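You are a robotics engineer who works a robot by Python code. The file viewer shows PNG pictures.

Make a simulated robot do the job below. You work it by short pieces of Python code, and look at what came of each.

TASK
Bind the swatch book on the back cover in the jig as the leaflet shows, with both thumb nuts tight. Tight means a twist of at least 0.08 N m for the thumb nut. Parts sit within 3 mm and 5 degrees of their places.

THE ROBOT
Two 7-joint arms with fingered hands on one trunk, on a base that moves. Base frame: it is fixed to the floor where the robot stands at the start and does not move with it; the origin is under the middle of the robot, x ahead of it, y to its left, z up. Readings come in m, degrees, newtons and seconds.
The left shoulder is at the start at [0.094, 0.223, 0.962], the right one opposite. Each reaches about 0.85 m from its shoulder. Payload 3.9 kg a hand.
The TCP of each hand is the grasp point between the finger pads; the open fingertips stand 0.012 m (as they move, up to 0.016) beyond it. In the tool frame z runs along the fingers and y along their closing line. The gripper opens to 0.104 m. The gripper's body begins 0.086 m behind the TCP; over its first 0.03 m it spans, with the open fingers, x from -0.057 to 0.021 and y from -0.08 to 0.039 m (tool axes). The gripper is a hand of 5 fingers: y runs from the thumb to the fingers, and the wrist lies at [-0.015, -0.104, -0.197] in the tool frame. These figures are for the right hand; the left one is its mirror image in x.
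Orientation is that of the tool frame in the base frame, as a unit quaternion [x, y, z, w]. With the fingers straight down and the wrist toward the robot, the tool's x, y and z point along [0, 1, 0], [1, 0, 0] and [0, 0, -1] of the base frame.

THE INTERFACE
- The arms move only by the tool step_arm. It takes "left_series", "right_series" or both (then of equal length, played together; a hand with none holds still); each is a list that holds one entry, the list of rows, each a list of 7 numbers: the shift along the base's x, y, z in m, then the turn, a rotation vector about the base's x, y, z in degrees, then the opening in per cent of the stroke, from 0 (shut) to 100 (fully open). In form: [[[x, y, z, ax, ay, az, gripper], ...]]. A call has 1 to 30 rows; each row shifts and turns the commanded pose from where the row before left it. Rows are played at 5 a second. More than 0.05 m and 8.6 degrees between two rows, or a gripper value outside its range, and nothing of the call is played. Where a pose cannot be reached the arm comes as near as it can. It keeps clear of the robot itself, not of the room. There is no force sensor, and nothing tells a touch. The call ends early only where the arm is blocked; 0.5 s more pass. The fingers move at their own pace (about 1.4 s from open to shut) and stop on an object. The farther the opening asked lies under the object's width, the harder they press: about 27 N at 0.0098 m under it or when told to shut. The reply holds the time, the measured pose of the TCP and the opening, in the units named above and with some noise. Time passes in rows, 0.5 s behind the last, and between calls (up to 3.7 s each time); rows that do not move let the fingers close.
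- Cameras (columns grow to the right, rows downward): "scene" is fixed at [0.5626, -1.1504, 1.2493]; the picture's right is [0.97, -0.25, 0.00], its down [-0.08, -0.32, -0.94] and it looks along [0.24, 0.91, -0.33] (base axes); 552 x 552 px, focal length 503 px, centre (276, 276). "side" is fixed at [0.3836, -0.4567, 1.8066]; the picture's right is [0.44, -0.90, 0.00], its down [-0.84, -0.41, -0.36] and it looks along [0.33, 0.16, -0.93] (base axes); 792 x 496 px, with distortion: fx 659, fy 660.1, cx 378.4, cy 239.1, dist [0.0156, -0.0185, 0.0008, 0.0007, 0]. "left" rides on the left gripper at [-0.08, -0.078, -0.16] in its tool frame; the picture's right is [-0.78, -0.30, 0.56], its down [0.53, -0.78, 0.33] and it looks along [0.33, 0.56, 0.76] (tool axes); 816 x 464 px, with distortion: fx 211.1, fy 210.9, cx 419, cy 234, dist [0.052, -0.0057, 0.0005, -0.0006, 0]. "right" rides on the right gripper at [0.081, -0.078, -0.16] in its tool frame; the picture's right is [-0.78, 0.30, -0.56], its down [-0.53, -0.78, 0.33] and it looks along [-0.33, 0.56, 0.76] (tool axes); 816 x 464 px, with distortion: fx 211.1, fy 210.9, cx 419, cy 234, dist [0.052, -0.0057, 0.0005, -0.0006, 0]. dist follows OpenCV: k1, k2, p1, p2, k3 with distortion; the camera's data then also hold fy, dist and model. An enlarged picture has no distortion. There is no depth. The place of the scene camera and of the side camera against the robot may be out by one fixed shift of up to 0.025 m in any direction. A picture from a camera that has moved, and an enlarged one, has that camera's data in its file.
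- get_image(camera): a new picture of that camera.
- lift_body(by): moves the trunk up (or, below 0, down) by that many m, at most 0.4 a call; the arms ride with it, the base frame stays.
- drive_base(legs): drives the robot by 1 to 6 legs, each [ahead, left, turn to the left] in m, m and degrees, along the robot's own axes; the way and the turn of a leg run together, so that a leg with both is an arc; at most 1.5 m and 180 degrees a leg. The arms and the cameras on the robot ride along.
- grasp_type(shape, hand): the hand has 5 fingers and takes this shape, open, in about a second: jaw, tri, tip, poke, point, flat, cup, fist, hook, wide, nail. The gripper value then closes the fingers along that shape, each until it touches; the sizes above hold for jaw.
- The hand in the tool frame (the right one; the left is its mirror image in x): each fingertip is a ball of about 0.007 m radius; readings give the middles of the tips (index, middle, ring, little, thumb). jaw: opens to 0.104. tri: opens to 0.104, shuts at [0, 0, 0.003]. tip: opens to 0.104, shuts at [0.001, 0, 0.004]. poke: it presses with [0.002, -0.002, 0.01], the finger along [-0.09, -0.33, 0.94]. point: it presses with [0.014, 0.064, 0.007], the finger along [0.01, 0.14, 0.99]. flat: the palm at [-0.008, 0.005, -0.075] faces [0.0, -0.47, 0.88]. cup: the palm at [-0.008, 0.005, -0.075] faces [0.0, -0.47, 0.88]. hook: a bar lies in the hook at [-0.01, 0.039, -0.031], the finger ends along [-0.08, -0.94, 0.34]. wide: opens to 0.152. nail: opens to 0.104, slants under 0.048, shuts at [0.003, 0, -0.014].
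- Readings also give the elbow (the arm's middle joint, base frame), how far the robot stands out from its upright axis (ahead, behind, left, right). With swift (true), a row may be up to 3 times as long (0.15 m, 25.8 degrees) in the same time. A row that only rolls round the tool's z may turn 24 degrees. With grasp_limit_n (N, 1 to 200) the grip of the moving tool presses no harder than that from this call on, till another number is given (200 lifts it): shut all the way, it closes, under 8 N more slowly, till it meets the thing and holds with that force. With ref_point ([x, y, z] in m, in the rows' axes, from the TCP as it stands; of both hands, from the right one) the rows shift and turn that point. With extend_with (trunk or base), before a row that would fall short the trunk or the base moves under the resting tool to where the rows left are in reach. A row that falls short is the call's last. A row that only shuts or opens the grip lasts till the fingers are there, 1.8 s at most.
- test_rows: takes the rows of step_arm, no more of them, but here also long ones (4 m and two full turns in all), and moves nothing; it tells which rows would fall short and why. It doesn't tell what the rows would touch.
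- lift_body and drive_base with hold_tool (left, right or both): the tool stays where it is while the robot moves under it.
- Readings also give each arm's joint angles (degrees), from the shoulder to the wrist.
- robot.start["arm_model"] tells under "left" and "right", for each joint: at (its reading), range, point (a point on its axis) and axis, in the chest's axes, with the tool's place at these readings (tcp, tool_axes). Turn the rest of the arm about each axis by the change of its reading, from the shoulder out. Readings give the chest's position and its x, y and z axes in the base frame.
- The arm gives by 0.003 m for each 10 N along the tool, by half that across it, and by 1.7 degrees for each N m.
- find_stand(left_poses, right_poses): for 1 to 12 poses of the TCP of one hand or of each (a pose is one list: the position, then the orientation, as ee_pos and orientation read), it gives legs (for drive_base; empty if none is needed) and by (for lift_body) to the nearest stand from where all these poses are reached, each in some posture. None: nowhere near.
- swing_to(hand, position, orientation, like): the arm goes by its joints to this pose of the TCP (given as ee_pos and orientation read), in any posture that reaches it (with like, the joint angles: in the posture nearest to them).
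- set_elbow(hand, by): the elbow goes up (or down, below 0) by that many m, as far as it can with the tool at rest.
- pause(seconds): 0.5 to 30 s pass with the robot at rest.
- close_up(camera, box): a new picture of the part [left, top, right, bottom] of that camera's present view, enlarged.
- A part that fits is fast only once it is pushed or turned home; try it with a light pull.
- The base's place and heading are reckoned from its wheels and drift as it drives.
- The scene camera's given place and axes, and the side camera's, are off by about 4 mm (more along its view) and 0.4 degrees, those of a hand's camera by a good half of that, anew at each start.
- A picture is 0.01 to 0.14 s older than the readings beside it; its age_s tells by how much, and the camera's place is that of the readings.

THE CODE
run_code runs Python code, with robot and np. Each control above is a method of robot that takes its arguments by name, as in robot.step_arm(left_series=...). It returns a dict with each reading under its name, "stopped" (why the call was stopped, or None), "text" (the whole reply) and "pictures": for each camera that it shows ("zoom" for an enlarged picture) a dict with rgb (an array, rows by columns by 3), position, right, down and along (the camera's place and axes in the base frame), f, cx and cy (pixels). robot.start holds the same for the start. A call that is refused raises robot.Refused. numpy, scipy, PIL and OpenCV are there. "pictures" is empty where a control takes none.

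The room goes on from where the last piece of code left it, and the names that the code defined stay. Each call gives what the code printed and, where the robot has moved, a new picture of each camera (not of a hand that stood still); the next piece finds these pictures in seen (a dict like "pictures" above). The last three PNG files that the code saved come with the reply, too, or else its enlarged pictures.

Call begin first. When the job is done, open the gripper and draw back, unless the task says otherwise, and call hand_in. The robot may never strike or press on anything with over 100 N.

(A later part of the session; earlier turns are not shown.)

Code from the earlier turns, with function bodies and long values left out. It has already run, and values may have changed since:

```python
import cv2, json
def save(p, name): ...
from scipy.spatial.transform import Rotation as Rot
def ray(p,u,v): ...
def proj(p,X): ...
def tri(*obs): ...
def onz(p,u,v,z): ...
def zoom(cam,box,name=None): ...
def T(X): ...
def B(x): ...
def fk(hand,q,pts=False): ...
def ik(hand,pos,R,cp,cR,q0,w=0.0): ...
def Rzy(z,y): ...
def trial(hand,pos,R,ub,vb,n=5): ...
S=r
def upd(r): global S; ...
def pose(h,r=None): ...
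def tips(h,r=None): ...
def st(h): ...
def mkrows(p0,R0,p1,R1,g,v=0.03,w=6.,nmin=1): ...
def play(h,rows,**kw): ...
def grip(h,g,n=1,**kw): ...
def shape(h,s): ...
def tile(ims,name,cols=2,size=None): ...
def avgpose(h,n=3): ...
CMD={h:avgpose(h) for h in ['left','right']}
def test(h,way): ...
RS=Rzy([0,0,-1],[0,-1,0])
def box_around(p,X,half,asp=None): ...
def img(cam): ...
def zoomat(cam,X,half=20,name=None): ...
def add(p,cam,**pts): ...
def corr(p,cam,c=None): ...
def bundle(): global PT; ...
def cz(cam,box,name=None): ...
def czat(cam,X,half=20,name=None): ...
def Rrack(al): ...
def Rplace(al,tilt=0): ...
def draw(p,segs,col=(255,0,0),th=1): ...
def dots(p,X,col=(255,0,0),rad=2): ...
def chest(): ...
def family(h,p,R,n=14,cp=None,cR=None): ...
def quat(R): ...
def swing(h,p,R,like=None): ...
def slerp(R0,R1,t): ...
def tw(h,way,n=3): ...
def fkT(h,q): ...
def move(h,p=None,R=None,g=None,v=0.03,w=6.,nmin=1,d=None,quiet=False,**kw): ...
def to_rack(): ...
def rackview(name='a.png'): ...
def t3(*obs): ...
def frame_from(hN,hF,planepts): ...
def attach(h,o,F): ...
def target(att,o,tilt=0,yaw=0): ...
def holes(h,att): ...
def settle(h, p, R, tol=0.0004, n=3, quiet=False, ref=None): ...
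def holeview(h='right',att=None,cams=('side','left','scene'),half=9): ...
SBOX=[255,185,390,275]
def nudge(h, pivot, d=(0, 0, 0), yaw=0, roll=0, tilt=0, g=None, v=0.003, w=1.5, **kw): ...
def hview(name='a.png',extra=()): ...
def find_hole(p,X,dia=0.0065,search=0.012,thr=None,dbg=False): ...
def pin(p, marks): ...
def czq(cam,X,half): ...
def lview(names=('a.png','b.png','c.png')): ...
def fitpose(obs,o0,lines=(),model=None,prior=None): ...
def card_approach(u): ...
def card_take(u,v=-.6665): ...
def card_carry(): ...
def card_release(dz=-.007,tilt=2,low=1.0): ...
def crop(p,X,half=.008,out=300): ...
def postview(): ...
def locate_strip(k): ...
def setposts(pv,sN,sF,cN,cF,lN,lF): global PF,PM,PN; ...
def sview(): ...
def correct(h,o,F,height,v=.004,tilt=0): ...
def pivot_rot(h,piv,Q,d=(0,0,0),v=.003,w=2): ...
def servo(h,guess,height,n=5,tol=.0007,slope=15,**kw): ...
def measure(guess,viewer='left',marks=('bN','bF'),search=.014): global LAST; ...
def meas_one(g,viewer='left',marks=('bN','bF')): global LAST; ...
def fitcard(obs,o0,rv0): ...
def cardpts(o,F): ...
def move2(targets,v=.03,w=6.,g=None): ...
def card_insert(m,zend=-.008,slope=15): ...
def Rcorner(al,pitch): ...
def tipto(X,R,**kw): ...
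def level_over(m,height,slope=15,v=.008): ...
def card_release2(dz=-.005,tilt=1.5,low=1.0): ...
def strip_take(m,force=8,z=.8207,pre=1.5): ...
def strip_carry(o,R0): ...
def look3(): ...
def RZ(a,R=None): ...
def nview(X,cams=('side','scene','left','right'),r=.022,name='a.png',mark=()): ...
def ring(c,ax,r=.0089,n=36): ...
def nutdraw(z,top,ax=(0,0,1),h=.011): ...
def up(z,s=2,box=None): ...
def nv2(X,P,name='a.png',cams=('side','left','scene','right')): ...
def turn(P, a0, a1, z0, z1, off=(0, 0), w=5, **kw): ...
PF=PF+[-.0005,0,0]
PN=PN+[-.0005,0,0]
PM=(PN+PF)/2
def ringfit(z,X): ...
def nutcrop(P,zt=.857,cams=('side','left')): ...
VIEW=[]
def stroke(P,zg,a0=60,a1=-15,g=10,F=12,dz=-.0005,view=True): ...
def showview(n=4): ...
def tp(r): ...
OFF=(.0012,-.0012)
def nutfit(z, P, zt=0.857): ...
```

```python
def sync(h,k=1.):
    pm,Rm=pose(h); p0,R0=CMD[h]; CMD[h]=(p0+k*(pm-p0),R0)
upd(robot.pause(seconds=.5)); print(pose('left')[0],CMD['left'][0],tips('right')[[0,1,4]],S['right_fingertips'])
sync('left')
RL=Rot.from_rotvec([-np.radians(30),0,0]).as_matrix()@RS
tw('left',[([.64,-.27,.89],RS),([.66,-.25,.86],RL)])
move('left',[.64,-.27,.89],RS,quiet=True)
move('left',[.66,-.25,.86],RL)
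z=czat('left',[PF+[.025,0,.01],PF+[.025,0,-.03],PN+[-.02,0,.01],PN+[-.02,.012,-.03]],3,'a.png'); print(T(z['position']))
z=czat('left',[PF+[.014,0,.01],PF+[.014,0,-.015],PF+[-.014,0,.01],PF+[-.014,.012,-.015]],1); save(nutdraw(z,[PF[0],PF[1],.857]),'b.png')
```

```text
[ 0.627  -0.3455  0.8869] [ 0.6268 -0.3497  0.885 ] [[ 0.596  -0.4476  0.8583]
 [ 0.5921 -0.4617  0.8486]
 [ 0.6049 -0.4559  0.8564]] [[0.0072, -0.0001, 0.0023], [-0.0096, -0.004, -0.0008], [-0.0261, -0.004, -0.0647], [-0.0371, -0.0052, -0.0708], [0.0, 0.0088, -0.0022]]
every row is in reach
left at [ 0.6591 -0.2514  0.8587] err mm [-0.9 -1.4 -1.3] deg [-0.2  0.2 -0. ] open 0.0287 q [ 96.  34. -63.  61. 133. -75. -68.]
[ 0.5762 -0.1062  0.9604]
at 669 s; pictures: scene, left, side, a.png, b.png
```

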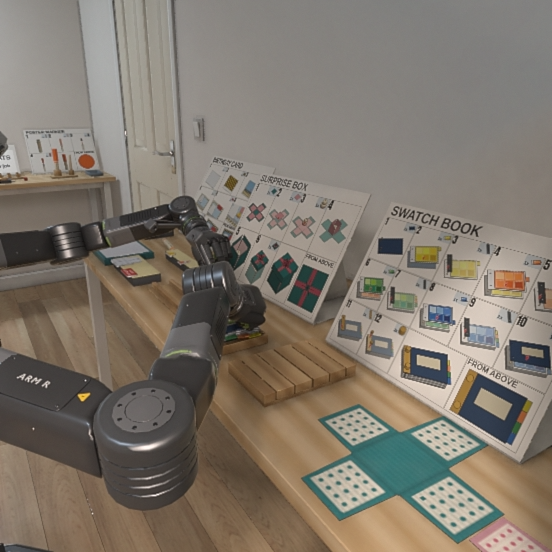

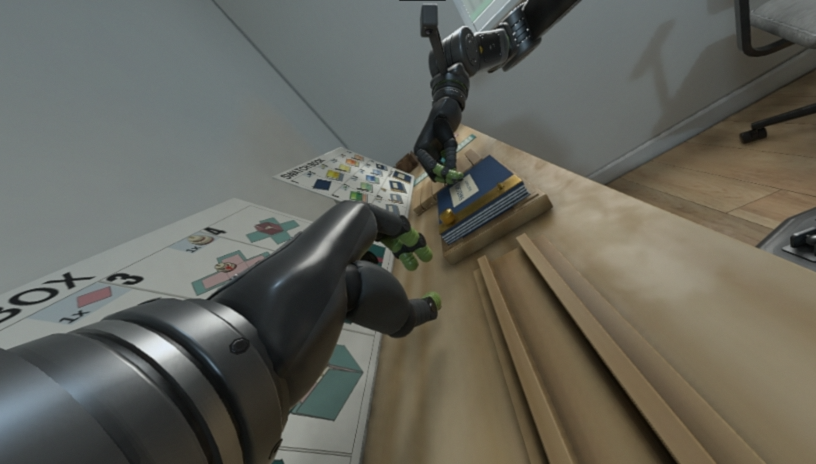

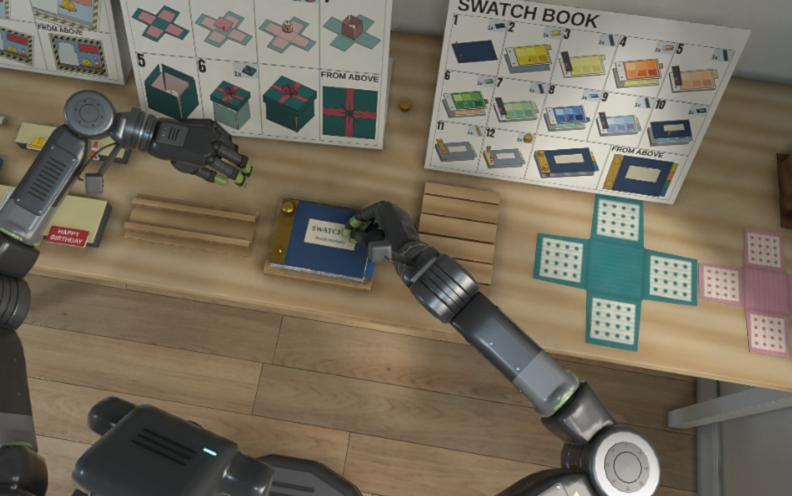

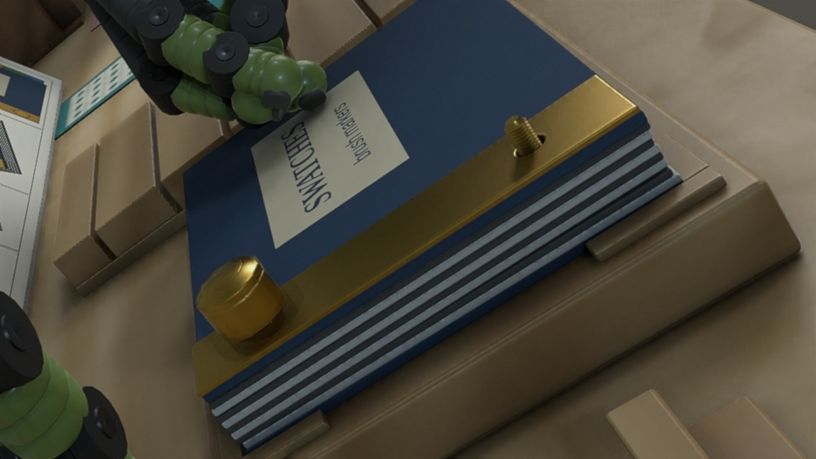

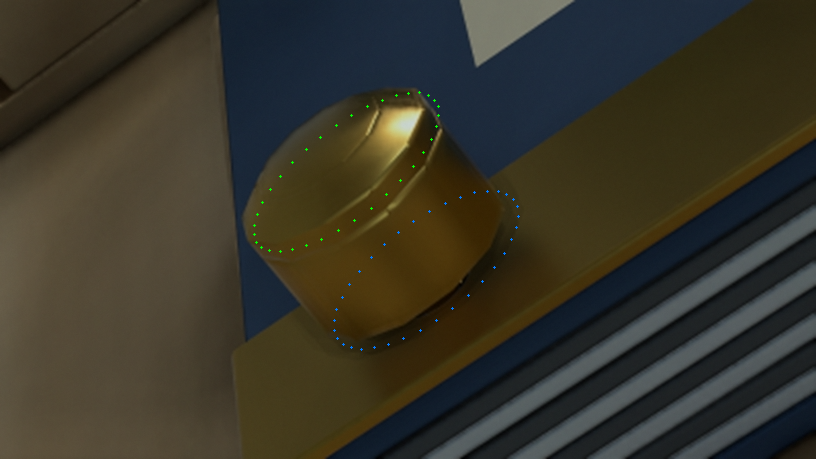

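```python
OFF=(0,-.0007)
def tcpat(P,a,z): return np.array([P[0],P[1],z])+Rot.from_euler('z',a,degrees=True).apply([OFF[0],OFF[1],0])
def stroke(P,zg,a0=60,a1=-15,g=0,F=10,dz=-.0002,view=True,w=5):
    a=np.degrees(np.arctan2(CMD['left'][1][1,0],CMD['left'][1][0,0]))
    import io,contextlib
    with contextlib.redirect_stdout(io.StringIO()):
        turn(P,a,a0,CMD['left'][0][2],zg+.014,off=OFF,w=8)
    sync('left',.8)
    move('left',tcpat(P,a0,zg),RZ(a0),v=.005,quiet=True); e=pose('left')[0]-CMD['left'][0]
    r=grip('left',g,2,grasp_limit_n=F); print('pre',np.round(e*1000,1),'closed',tp(r))
    turn(P,a0,a1,zg,zg+dz,off=OFF,w=w)
    grip('left',26,1)
    move('left',d=[0,0,.012],v=.006,quiet=True)
    if view:
        with contextlib.redirect_stdout(io.StringIO()):
            turn(P,a1,0,zg+.012,.885,off=OFF,w=8)
        VIEW.append(nutcrop(P)); print('    PHASE',nutfit(VIEW[-1][0],P),nutfit(VIEW[-1][1],P))
def lowview(P,name='b.png'):
    move('left',[P[0]+.014,-.27,.89],RS,quiet=True)
    move('left',[P[0]+.034,-.25,.86],RL,quiet=True)
    z=czat('left',[P+[.014,0,.01],P+[.014,0,-.015],P+[-.014,0,.01],P+[-.014,.012,-.015]],1,name)
    return z
def backover(P):
    move('left',[P[0]+.014,-.27,.89],RS,quiet=True); move('left',tcpat(P,0,.885),RS,quiet=True); sync('left',.8)
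backover(PF)
for i in range(5): stroke(PF,.8573-.0002*i)
showview(4); lowview(PF);
```

```text
pre [2.2 0.  0.4] closed (0.012, [[-9.2, 10.8, 3.5], [8.3, 10.8, 3.8], [-0.4, -14.1, 3.0]])
yaw -15 err [ 0.5 -0.9 -0.4] [-0.3  0.1 -0.3] open 0.0107 tips [[-9.2, 10.8, 3.5], [8.3, 10.8, 3.8], [1.1, -14.0, 3.4]] q [112.  15. -78.  57. 120. -85. -61.]
    PHASE (8.26, np.float64(22.0), [2, -1]) (7.96, np.float64(23.0), [-20, -1])
pre [1.3 1.4 0.9] closed (0.0105, [[-9.1, 13.4, 3.8], [8.9, 11.4, 4.3], [0.0, -12.3, 3.2]])
yaw -15 err [ 1.8  0.6 -0.1] [-0.6  0.2  0.1] open 0.0097 tips [[-8.6, 12.4, 3.4], [8.7, 11.1, 3.7], [0.0, -12.3, 3.2]] q [112.  16. -80.  58. 120. -84. -61.]
    PHASE (7.86, np.float64(6.0), [3, 1]) (8.26, np.float64(5.0), [-7, -1])
pre [-0.3  1.  -0.9] closed (0.0113, [[-8.9, 11.7, 4.3], [8.9, 10.8, 4.1], [0.0, -13.0, 2.9]])
yaw -15 err [ 0.5 -1.7 -1. ] [-0.6 -0.2  0.2] open 0.0096 tips [[-7.1, 10.7, 3.9], [9.5, 10.1, 4.4], [1.2, -13.6, 3.2]] q [112.  16. -80.  58. 120. -83. -61.]
    PHASE (8.18, np.float64(13.0), [2, 2]) (8.56, np.float64(13.0), [-1, -17])
pre [ 0.5 -1.5 -0.3] closed (0.0122, [[-9.1, 9.9, 3.9], [7.4, 11.2, 4.0], [0.3, -14.4, 1.5]])
yaw -15 err [-1.  -0.5  0.2] [-0.4 -0.   0.1] open 0.0106 tips [[-8.0, 9.1, 4.6], [8.7, 12.2, 4.6], [1.0, -14.8, 2.4]] q [113.  16. -81.  58. 122. -83. -61.]
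    PHASE (8.07, np.float64(23.0), [3, 3]) (8.72, np.float64(22.0), [-13, -5])
pre [-0.5 -1.  -1.2] closed (0.0092, [[-8.6, 11.2, 4.0], [8.5, 12.0, 5.2], [-0.3, -13.7, 3.2]])
yaw -15 err [ 0.2 -0.3 -1.3] [-0.3 -0.   0.1] open 0.0068 tips [[-8.9, 8.9, 2.9], [8.5, 9.4, 3.9], [0.0, -13.2, 3.8]] q [113.  16. -82.  58. 122. -83. -61.]
    PHASE (8.12, np.float64(26.0), [2, 3]) (8.1, np.float64(27.0), [-19, -3])
at 732 s; pictures: scene, left, side, a.png, b.png
```

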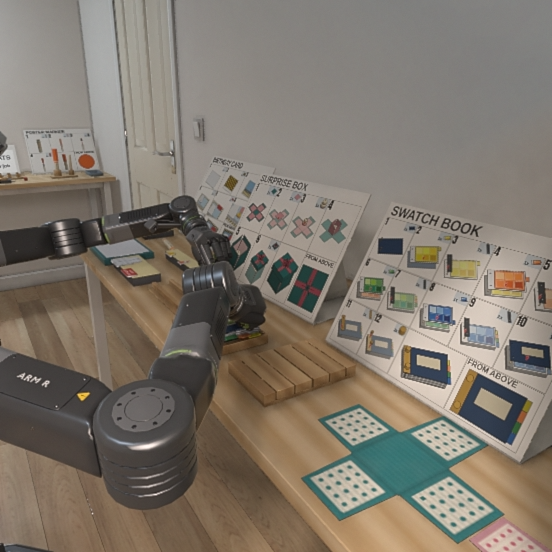

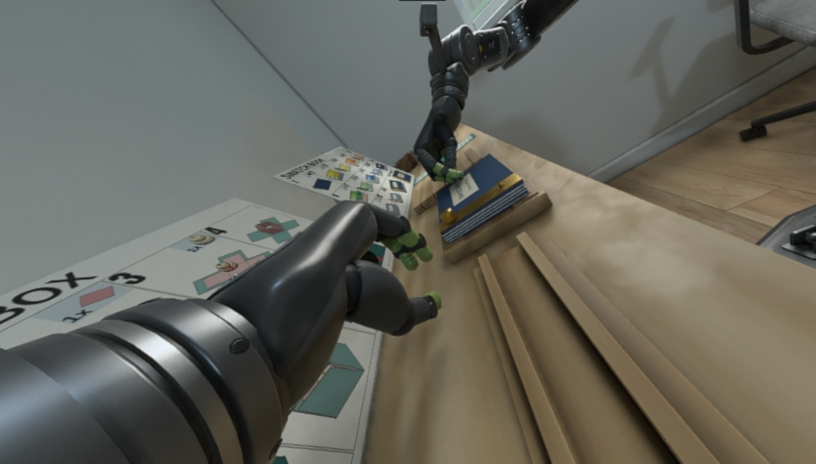

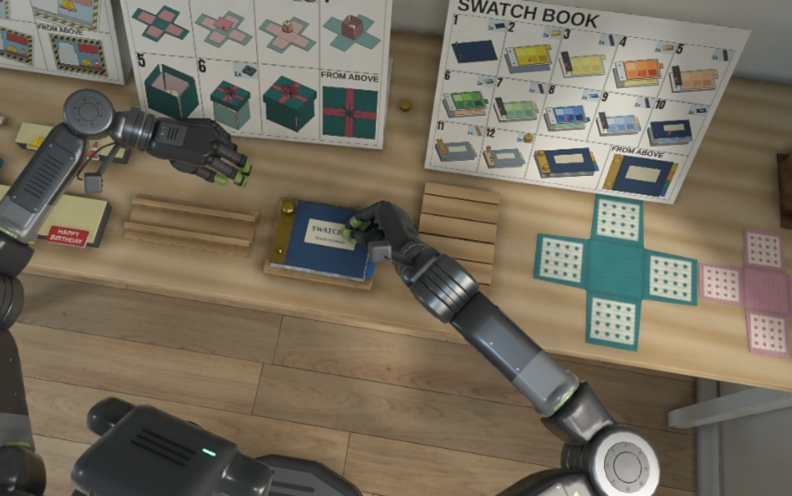

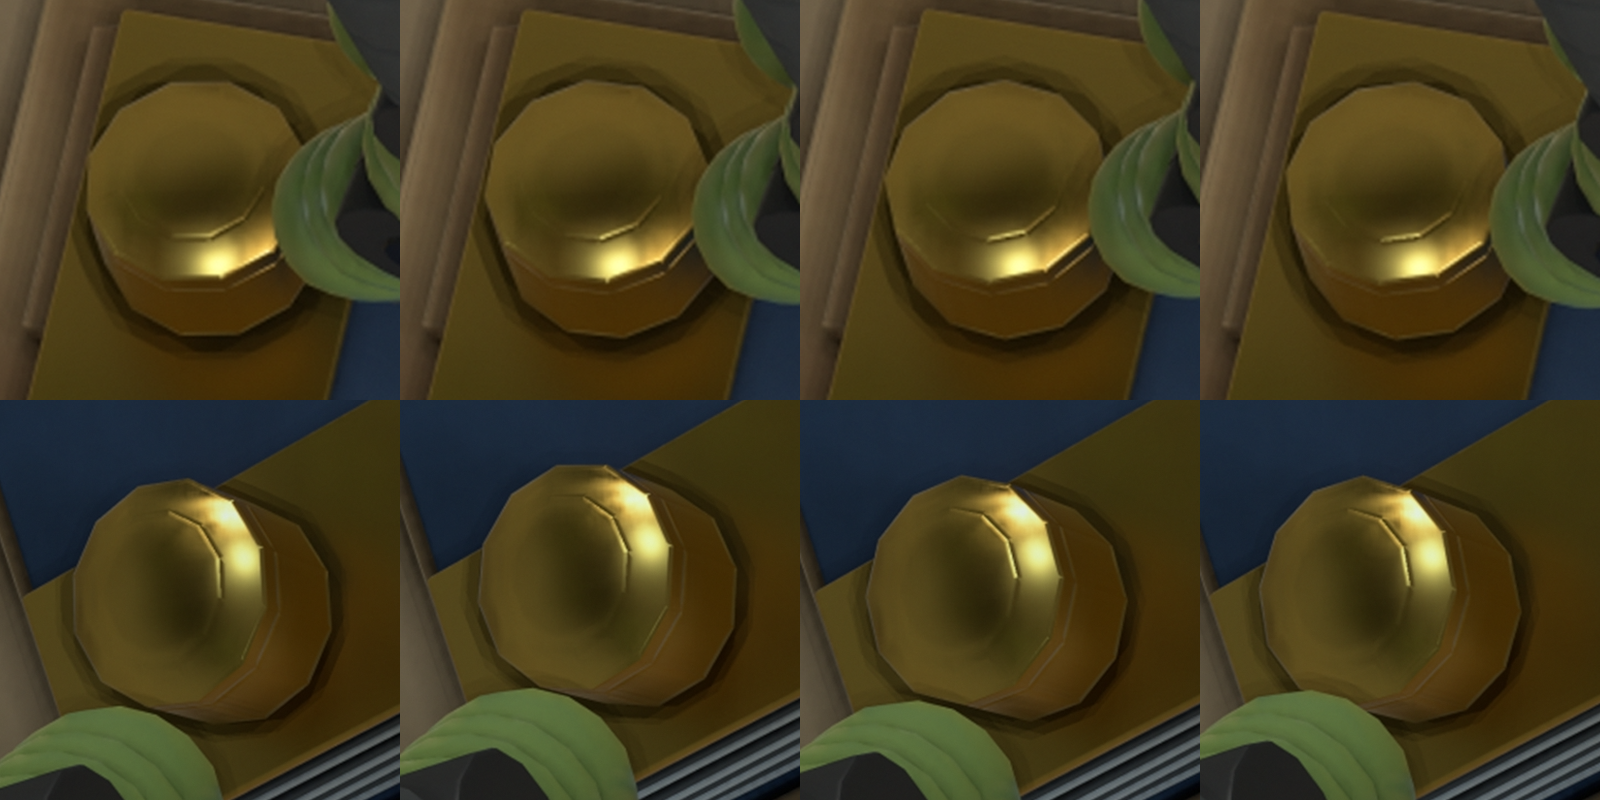

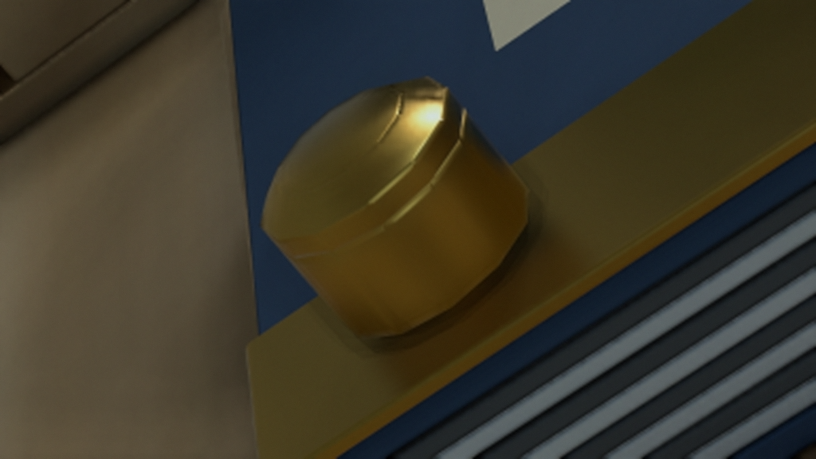

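```python
backover(PF)
for i in range(5): stroke(PF,.8566-.0002*i)
showview(4); lowview(PF);
```

```text
pre [-1.1 -0.1  2.6] closed (0.0107, [[-9.8, 11.2, 4.0], [8.5, 11.6, 3.7], [-0.1, -13.1, 2.7]])
yaw -15 err [-1.  -0.7  2. ] [-0.6  0.   0.1] open 0.0087 tips [[-9.8, 7.2, 4.3], [10.6, 11.1, 2.8], [-1.2, -12.0, 2.8]] q [114.  16. -83.  58. 124. -82. -62.]
    PHASE (8.06, np.float64(9.0), [3, 4]) (7.67, np.float64(9.0), [-1, 2])
pre [0.6 1.1 0.2] closed (0.0118, [[-9.5, 12.9, 4.3], [8.4, 11.3, 3.0], [0.3, -12.8, 2.6]])
yaw -15 err [ 2.1 -0.1 -0.8] [-0.8 -0.3  0.3] open 0.0105 tips [[-9.5, 12.1, 3.9], [8.9, 11.2, 4.1], [0.3, -12.8, 2.6]] q [114.  16. -84.  58. 125. -82. -62.]
    PHASE (8.02, np.float64(22.0), [3, 5]) (8.78, np.float64(21.0), [-6, -5])
pre [ 0.2 -0.3  0.7] closed (0.0091, [[-7.2, 11.5, 4.0], [8.8, 11.5, 3.8], [-0.5, -13.7, 3.5]])
yaw -15 err [ 1.5  0.2 -0.2] [-0.3  0.1  0.1] open 0.0078 tips [[-8.8, 9.3, 2.9], [8.9, 9.0, 3.7], [0.6, -9.0, 1.7]] q [114.  16. -85.  58. 125. -82. -62.]
    PHASE (8.12, np.float64(0.0), [4, 6]) (8.5, np.float64(29.0), [1, 1])
pre [ 0.3 -1.2 -1.8] closed (0.0118, [[-9.4, 9.6, 4.3], [7.3, 12.0, 4.1], [0.5, -12.5, 2.3]])
yaw -15 err [-0.4 -0.2 -0.1] [-0.3  0.1 -0.1] open 0.0047 tips [[-7.7, 7.3, 4.5], [9.6, 9.4, 3.1], [1.0, -11.9, 3.2]] q [116.  16. -87.  58. 127. -81. -62.]
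    PHASE (8.21, np.float64(16.0), [4, 1]) (8.14, np.float64(16.0), [-2, -2])
pre [-1.9  0.3  0.2] closed (0.0089, [[-10.8, 11.0, 3.3], [9.6, 11.9, 3.9], [-0.2, -11.0, 3.2]])
yaw -15 err [1.2 0.9 1. ] [-0.4 -0.1 -0.2] open 0.0045 tips [[-8.8, 5.9, 3.2], [10.0, 8.8, 3.6], [-0.4, -9.3, 2.0]] q [116.  16. -87.  58. 127. -81. -63.]
    PHASE (8.03, np.float64(18.0), [2, 6]) (8.64, np.float64(19.0), [-2, -25])
at 795 s; pictures: scene, left, side, a.png, b.png
```

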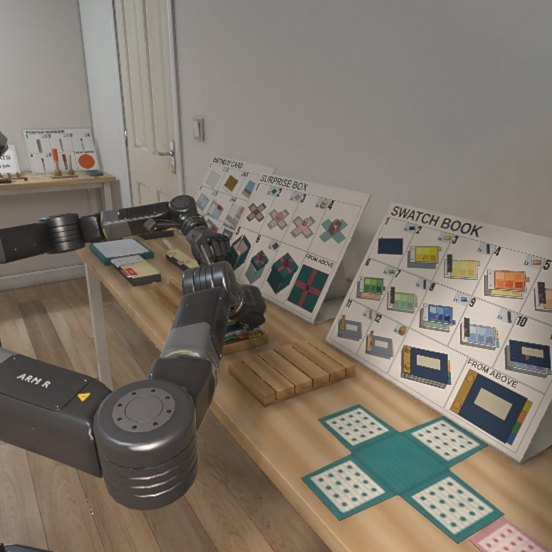

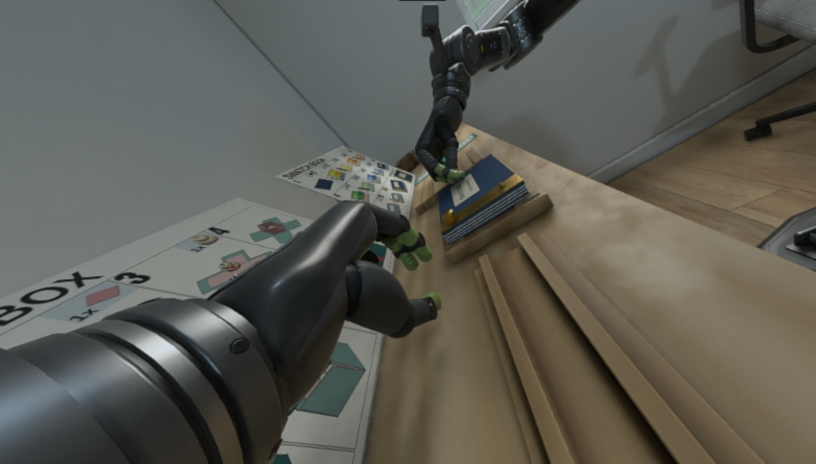

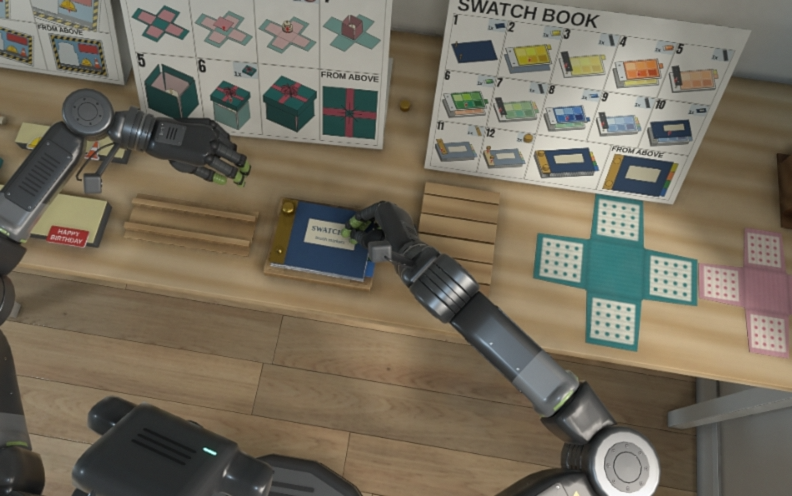

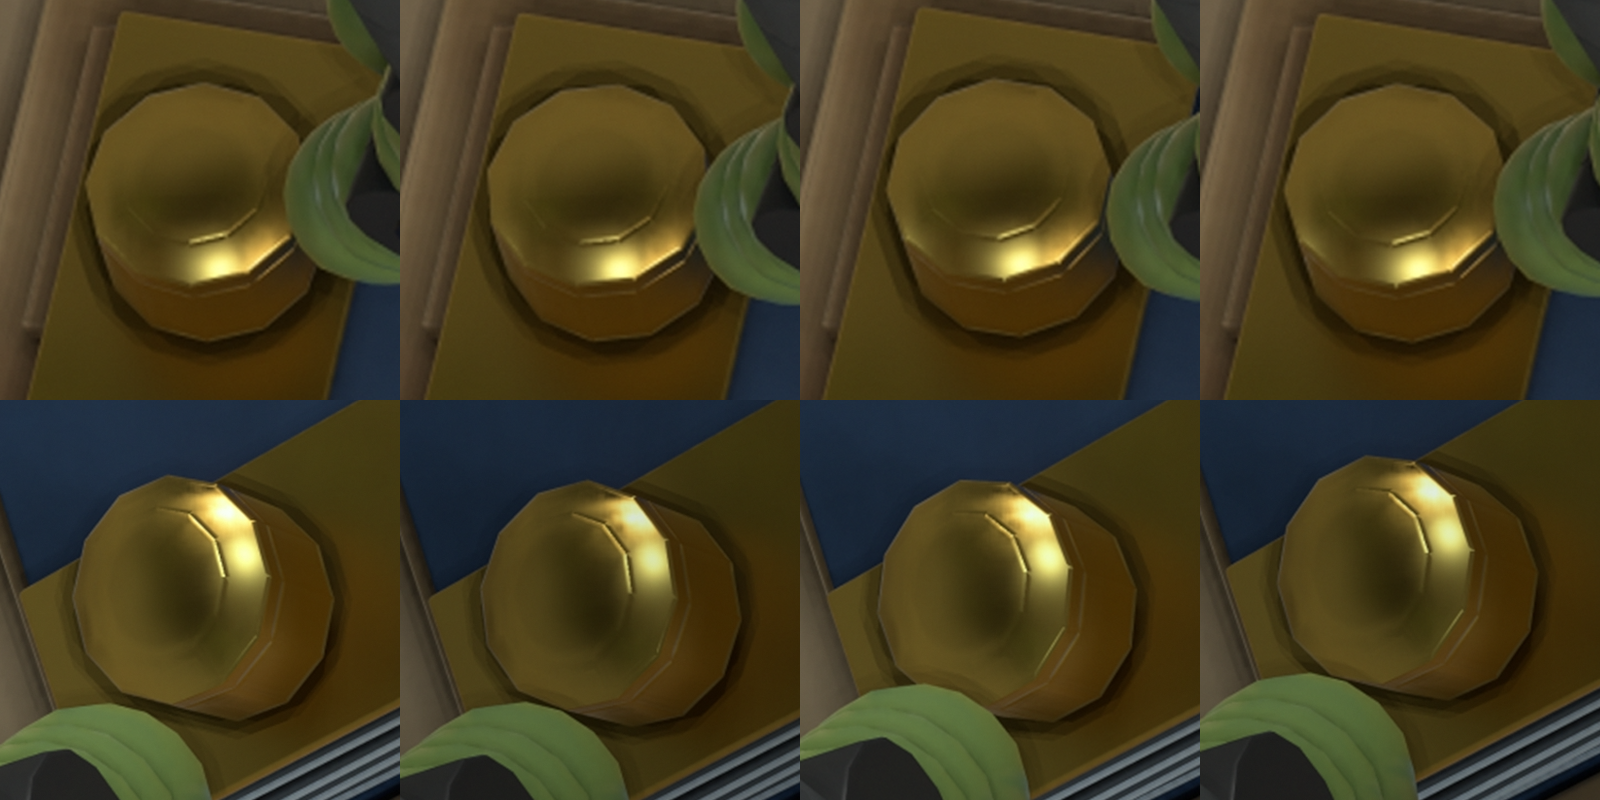

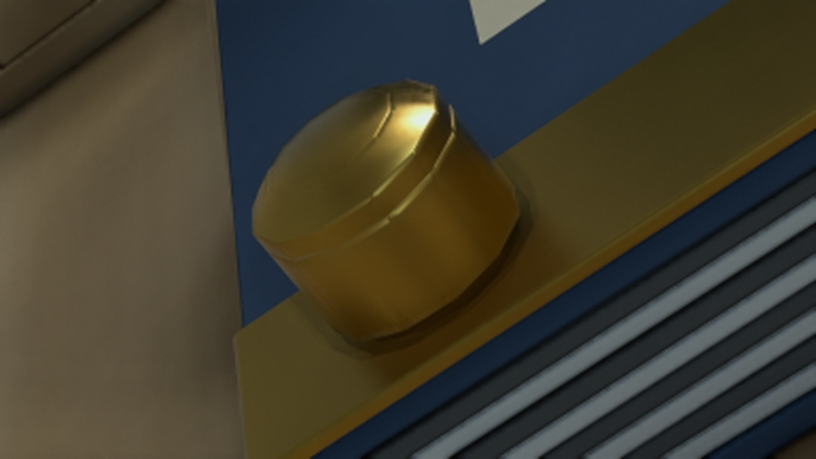

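```python
backover(PF)
for i in range(3): stroke(PF,.856)
showview(4); lowview(PF);
```

```text
pre [-0.5  0.4  0. ] closed (0.0122, [[-9.6, 13.5, 3.5], [7.3, 12.1, 4.0], [-0.5, -13.8, 3.3]])
yaw -15 err [ 0.1  0.4 -0.4] [-0.5  0.  -0.1] open 0.0098 tips [[-8.0, 11.0, 3.3], [9.6, 9.9, 3.9], [1.5, -11.5, 2.0]] q [115.  16. -87.  58. 127. -80. -63.]
    PHASE (7.83, np.float64(25.0), [5, 8]) (8.58, np.float64(26.0), [7, -11])
pre [0.6 0.2 1.1] closed (0.0114, [[-9.1, 12.9, 4.4], [7.9, 10.1, 3.8], [0.7, -13.1, 2.8]])
yaw -15 err [ 1.9 -0.2  2.6] [-0.7 -0.5  0.1] open 0.0098 tips [[-9.3, 11.1, 2.7], [9.0, 9.0, 3.8], [1.8, -12.3, 2.2]] q [116.  16. -87.  58. 127. -81. -63.]
    PHASE (7.9, np.float64(4.0), [-4, 6]) (7.65, np.float64(4.0), [-3, -18])
pre [-0.6 -0.8  2.4] closed (0.0119, [[-8.7, 12.5, 2.4], [8.1, 12.2, 3.6], [-0.4, -12.3, 2.7]])
yaw -15 err [-0.3 -0.2  0.6] [-0.3  0.2 -0.1] open 0.0111 tips [[-7.4, 10.1, 2.5], [8.4, 10.0, 3.3], [-2.0, -10.6, 2.1]] q [116.  16. -88.  58. 128. -81. -63.]
    PHASE (7.66, np.float64(10.0), [-1, 4]) (7.02, np.float64(11.0), [-8, -1])
at 835 s; pictures: scene, side, a.png, b.png
```

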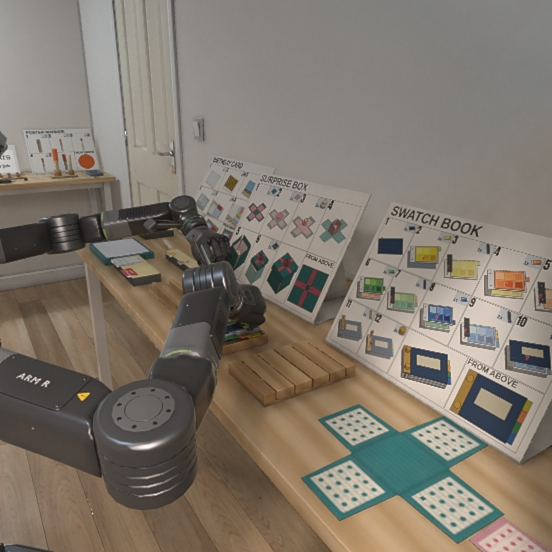

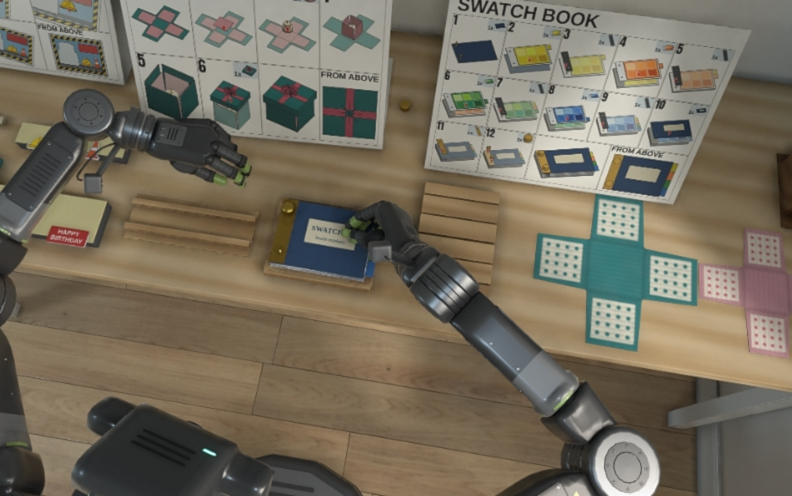

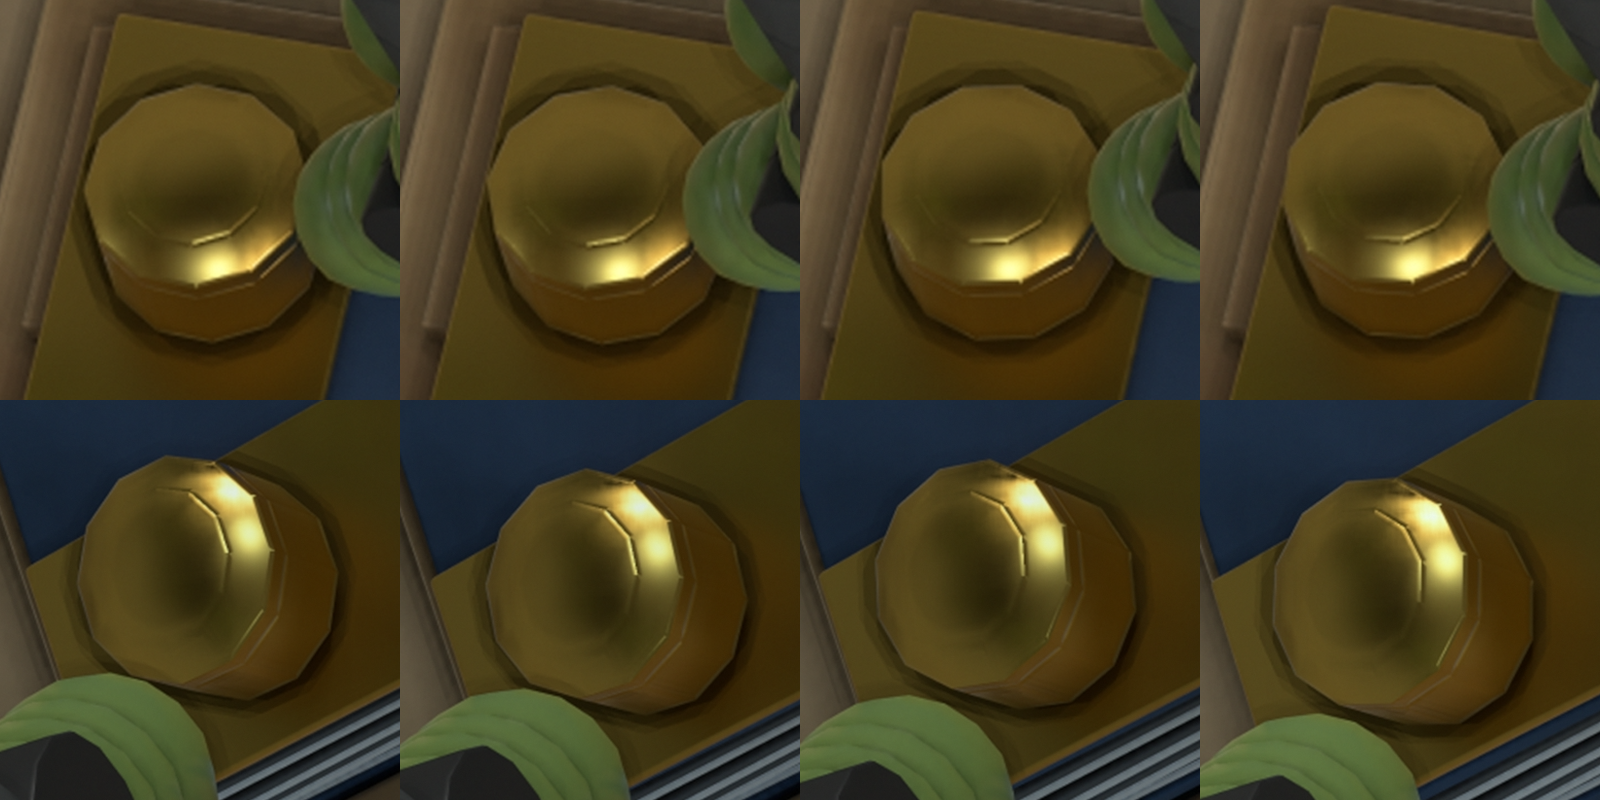

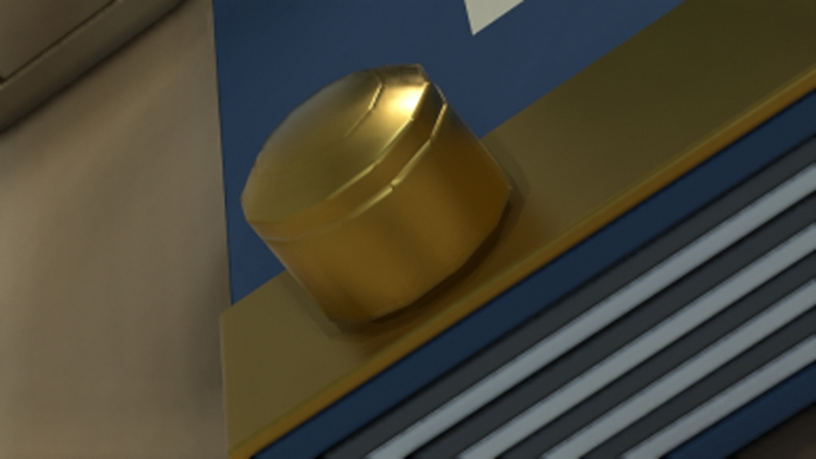

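```python
backover(PF)
for i in range(2): stroke(PF,.8565)
stroke(PF,.8565,a0=15,a1=-10)
showview(4); lowview(PF);
```

```text
pre [ 0.5  0.4 -0.4] closed (0.0101, [[-8.5, 13.4, 4.2], [10.0, 10.7, 4.0], [0.7, -13.1, 3.0]])
yaw -15 err [ 4.9  0.7 -0.4] [-0.5 -0.3  0.6] open 0.0047 tips [[-8.4, 15.4, 5.6], [9.8, 1.5, 0.6], [0.1, -9.3, 2.9]] q [116.  16. -88.  57. 127. -80. -63.]
    PHASE (7.71, np.float64(19.0), [-6, 8]) (7.19, np.float64(18.0), [-2, -15])
pre [-0.8  0.9  1.8] closed (0.009, [[-8.7, 11.3, 4.1], [8.9, 11.1, 4.7], [-0.5, -13.4, 2.7]])
yaw -15 err [ 4.4 -0.8  0.8] [-0.4 -0.5  0.6] open 0.0069 tips [[-9.0, 13.6, 4.8], [8.3, 4.4, 2.1], [0.9, -11.7, 1.6]] q [116.  16. -88.  58. 127. -80. -63.]
    PHASE (7.86, np.float64(24.0), [-5, 8]) (7.16, np.float64(25.0), [-4, -16])
pre [-0.4  0.6  0.6] closed (0.013, [[-8.1, 9.7, 3.6], [9.2, 17.0, 4.2], [1.6, -13.4, 1.8]])
yaw -10 err [ 1.9 -0.3  0.8] [-0.6 -0.2  0.8] open 0.0109 tips [[-8.9, 12.4, 5.6], [8.9, 11.6, 2.3], [-4.3, -11.2, 1.4]] q [116.  18. -89.  62. 126. -76. -57.]
    PHASE (7.84, np.float64(24.0), [-13, 9]) (6.9, np.float64(25.0), [-5, -5])
at 873 s; pictures: scene, side, a.png, b.png
```

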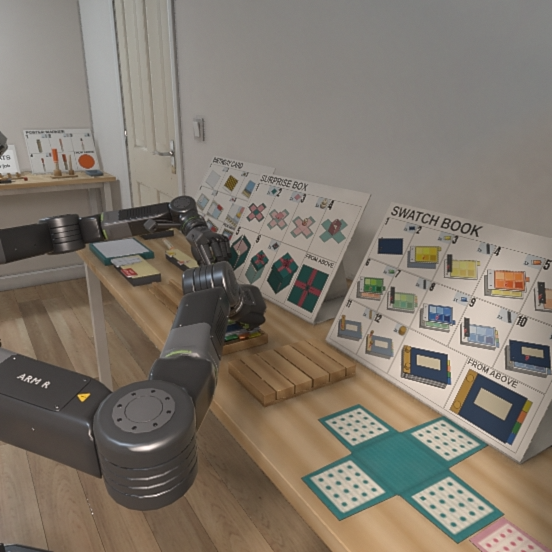

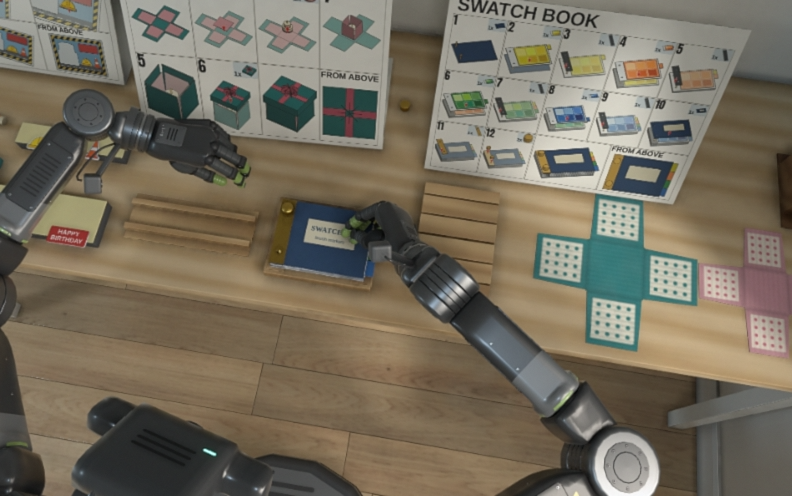

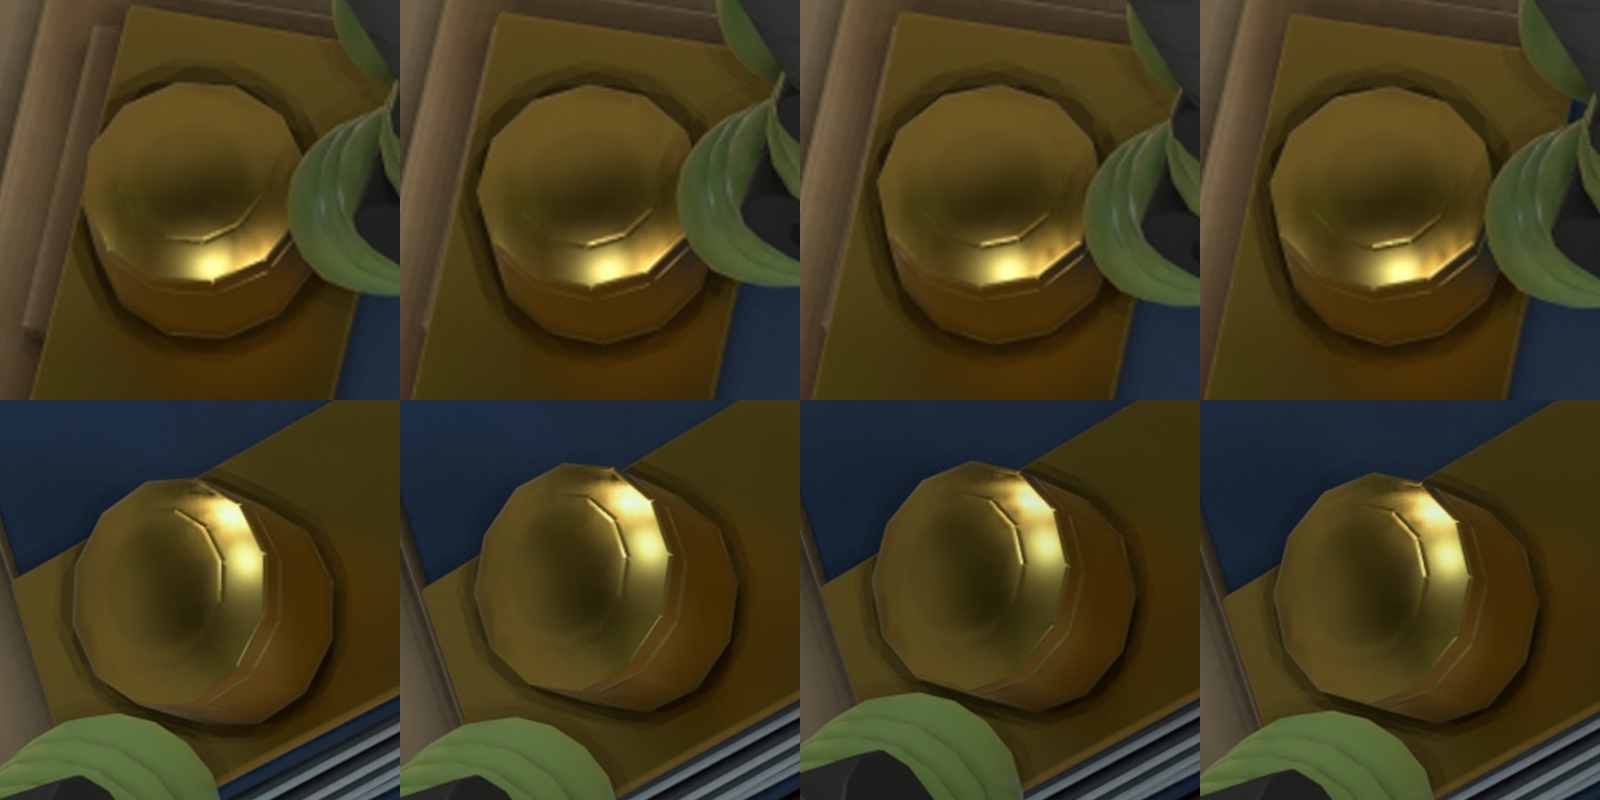

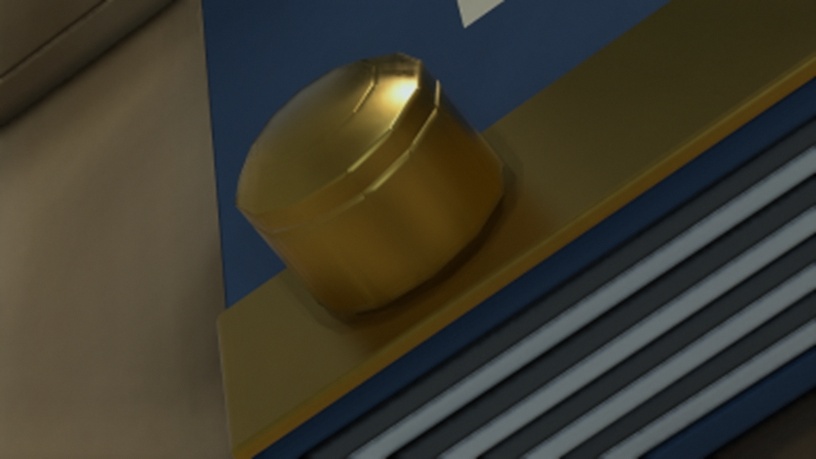

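```python
z=czat('left',[PF+[.03,0,.01],PF+[.03,0,-.035],PN+[-.03,0,.01],PN+[-.03,.015,-.035]],3,'a.png')
cz('side',SBOX,'b.png'); czat('right',[PN+[-.03,.02,0],PF+[.03,.02,0],PM+[-.07,-.15,-.03],PM+[.06,-.15,0]],6,'c.png'); print(tips('right')[[0,1,4]],pose('right')[0]-CMD['right'][0])
```

```text
[[ 0.5951 -0.4473  0.8587]
 [ 0.5898 -0.4625  0.8497]
 [ 0.6048 -0.4557  0.8562]] [ 0.0032 -0.002  -0.0003]
at 873 s; pictures: a.png, b.png, c.png
```

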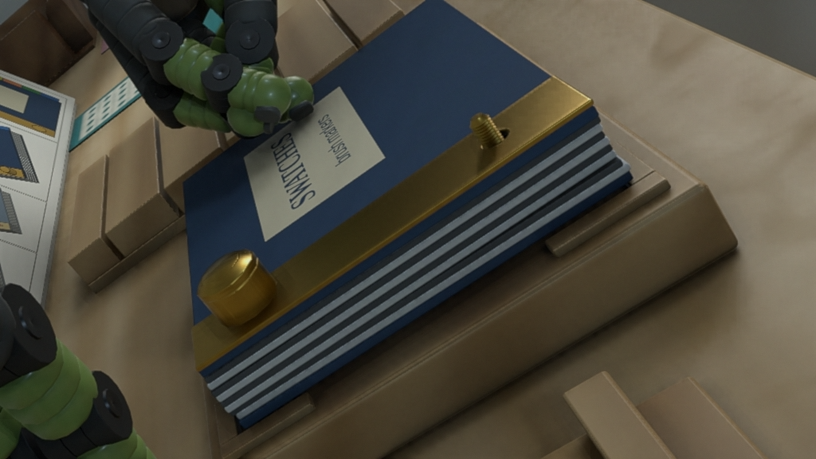

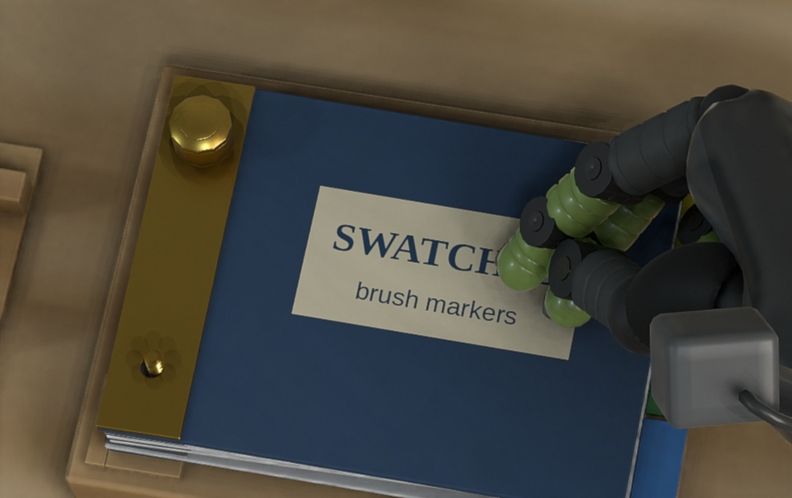

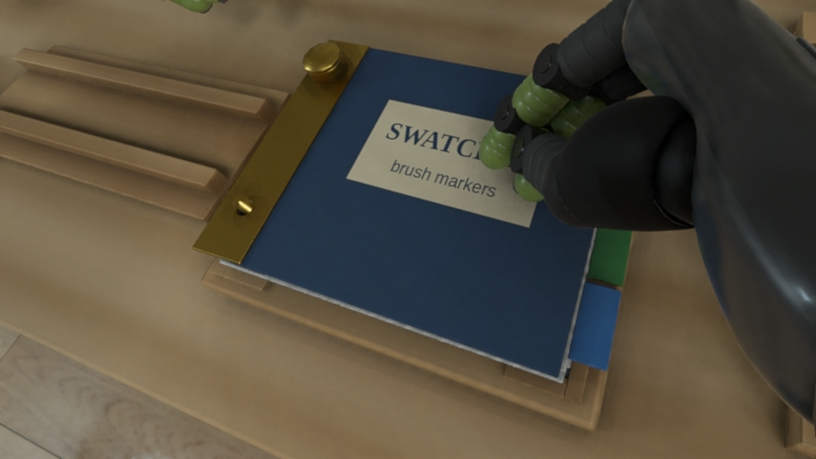

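```python
cN=PT['cNL'];cF=PT['cFL']
a=czat('left',[cN+[.03,.005,.01],cN+[-.012,.012,-.01],cN+[0,-.01,.025]],2); b=czat('left',[cF+[-.03,.005,.01],cF+[.012,.012,-.01],cF+[0,-.01,.025]],2)
c=czat('side',[cN+[.02,.015,.0],cN+[-.012,.015,-.01],cN+[0,-.03,.0]],2); d=czat('right',[cN+[.02,.015,.0],cN+[-.012,.015,-.01],cN+[0,-.03,.0]],2)
tile([dots(a,[cN,PN],(0,255,0),2),dots(b,[cF],(0,255,0),2),dots(c,[cN,PN],(0,255,0),2),dots(d,[cN,PN],(0,255,0),2)],'a.png')
```

```text
at 873 s; pictures: a.png
```

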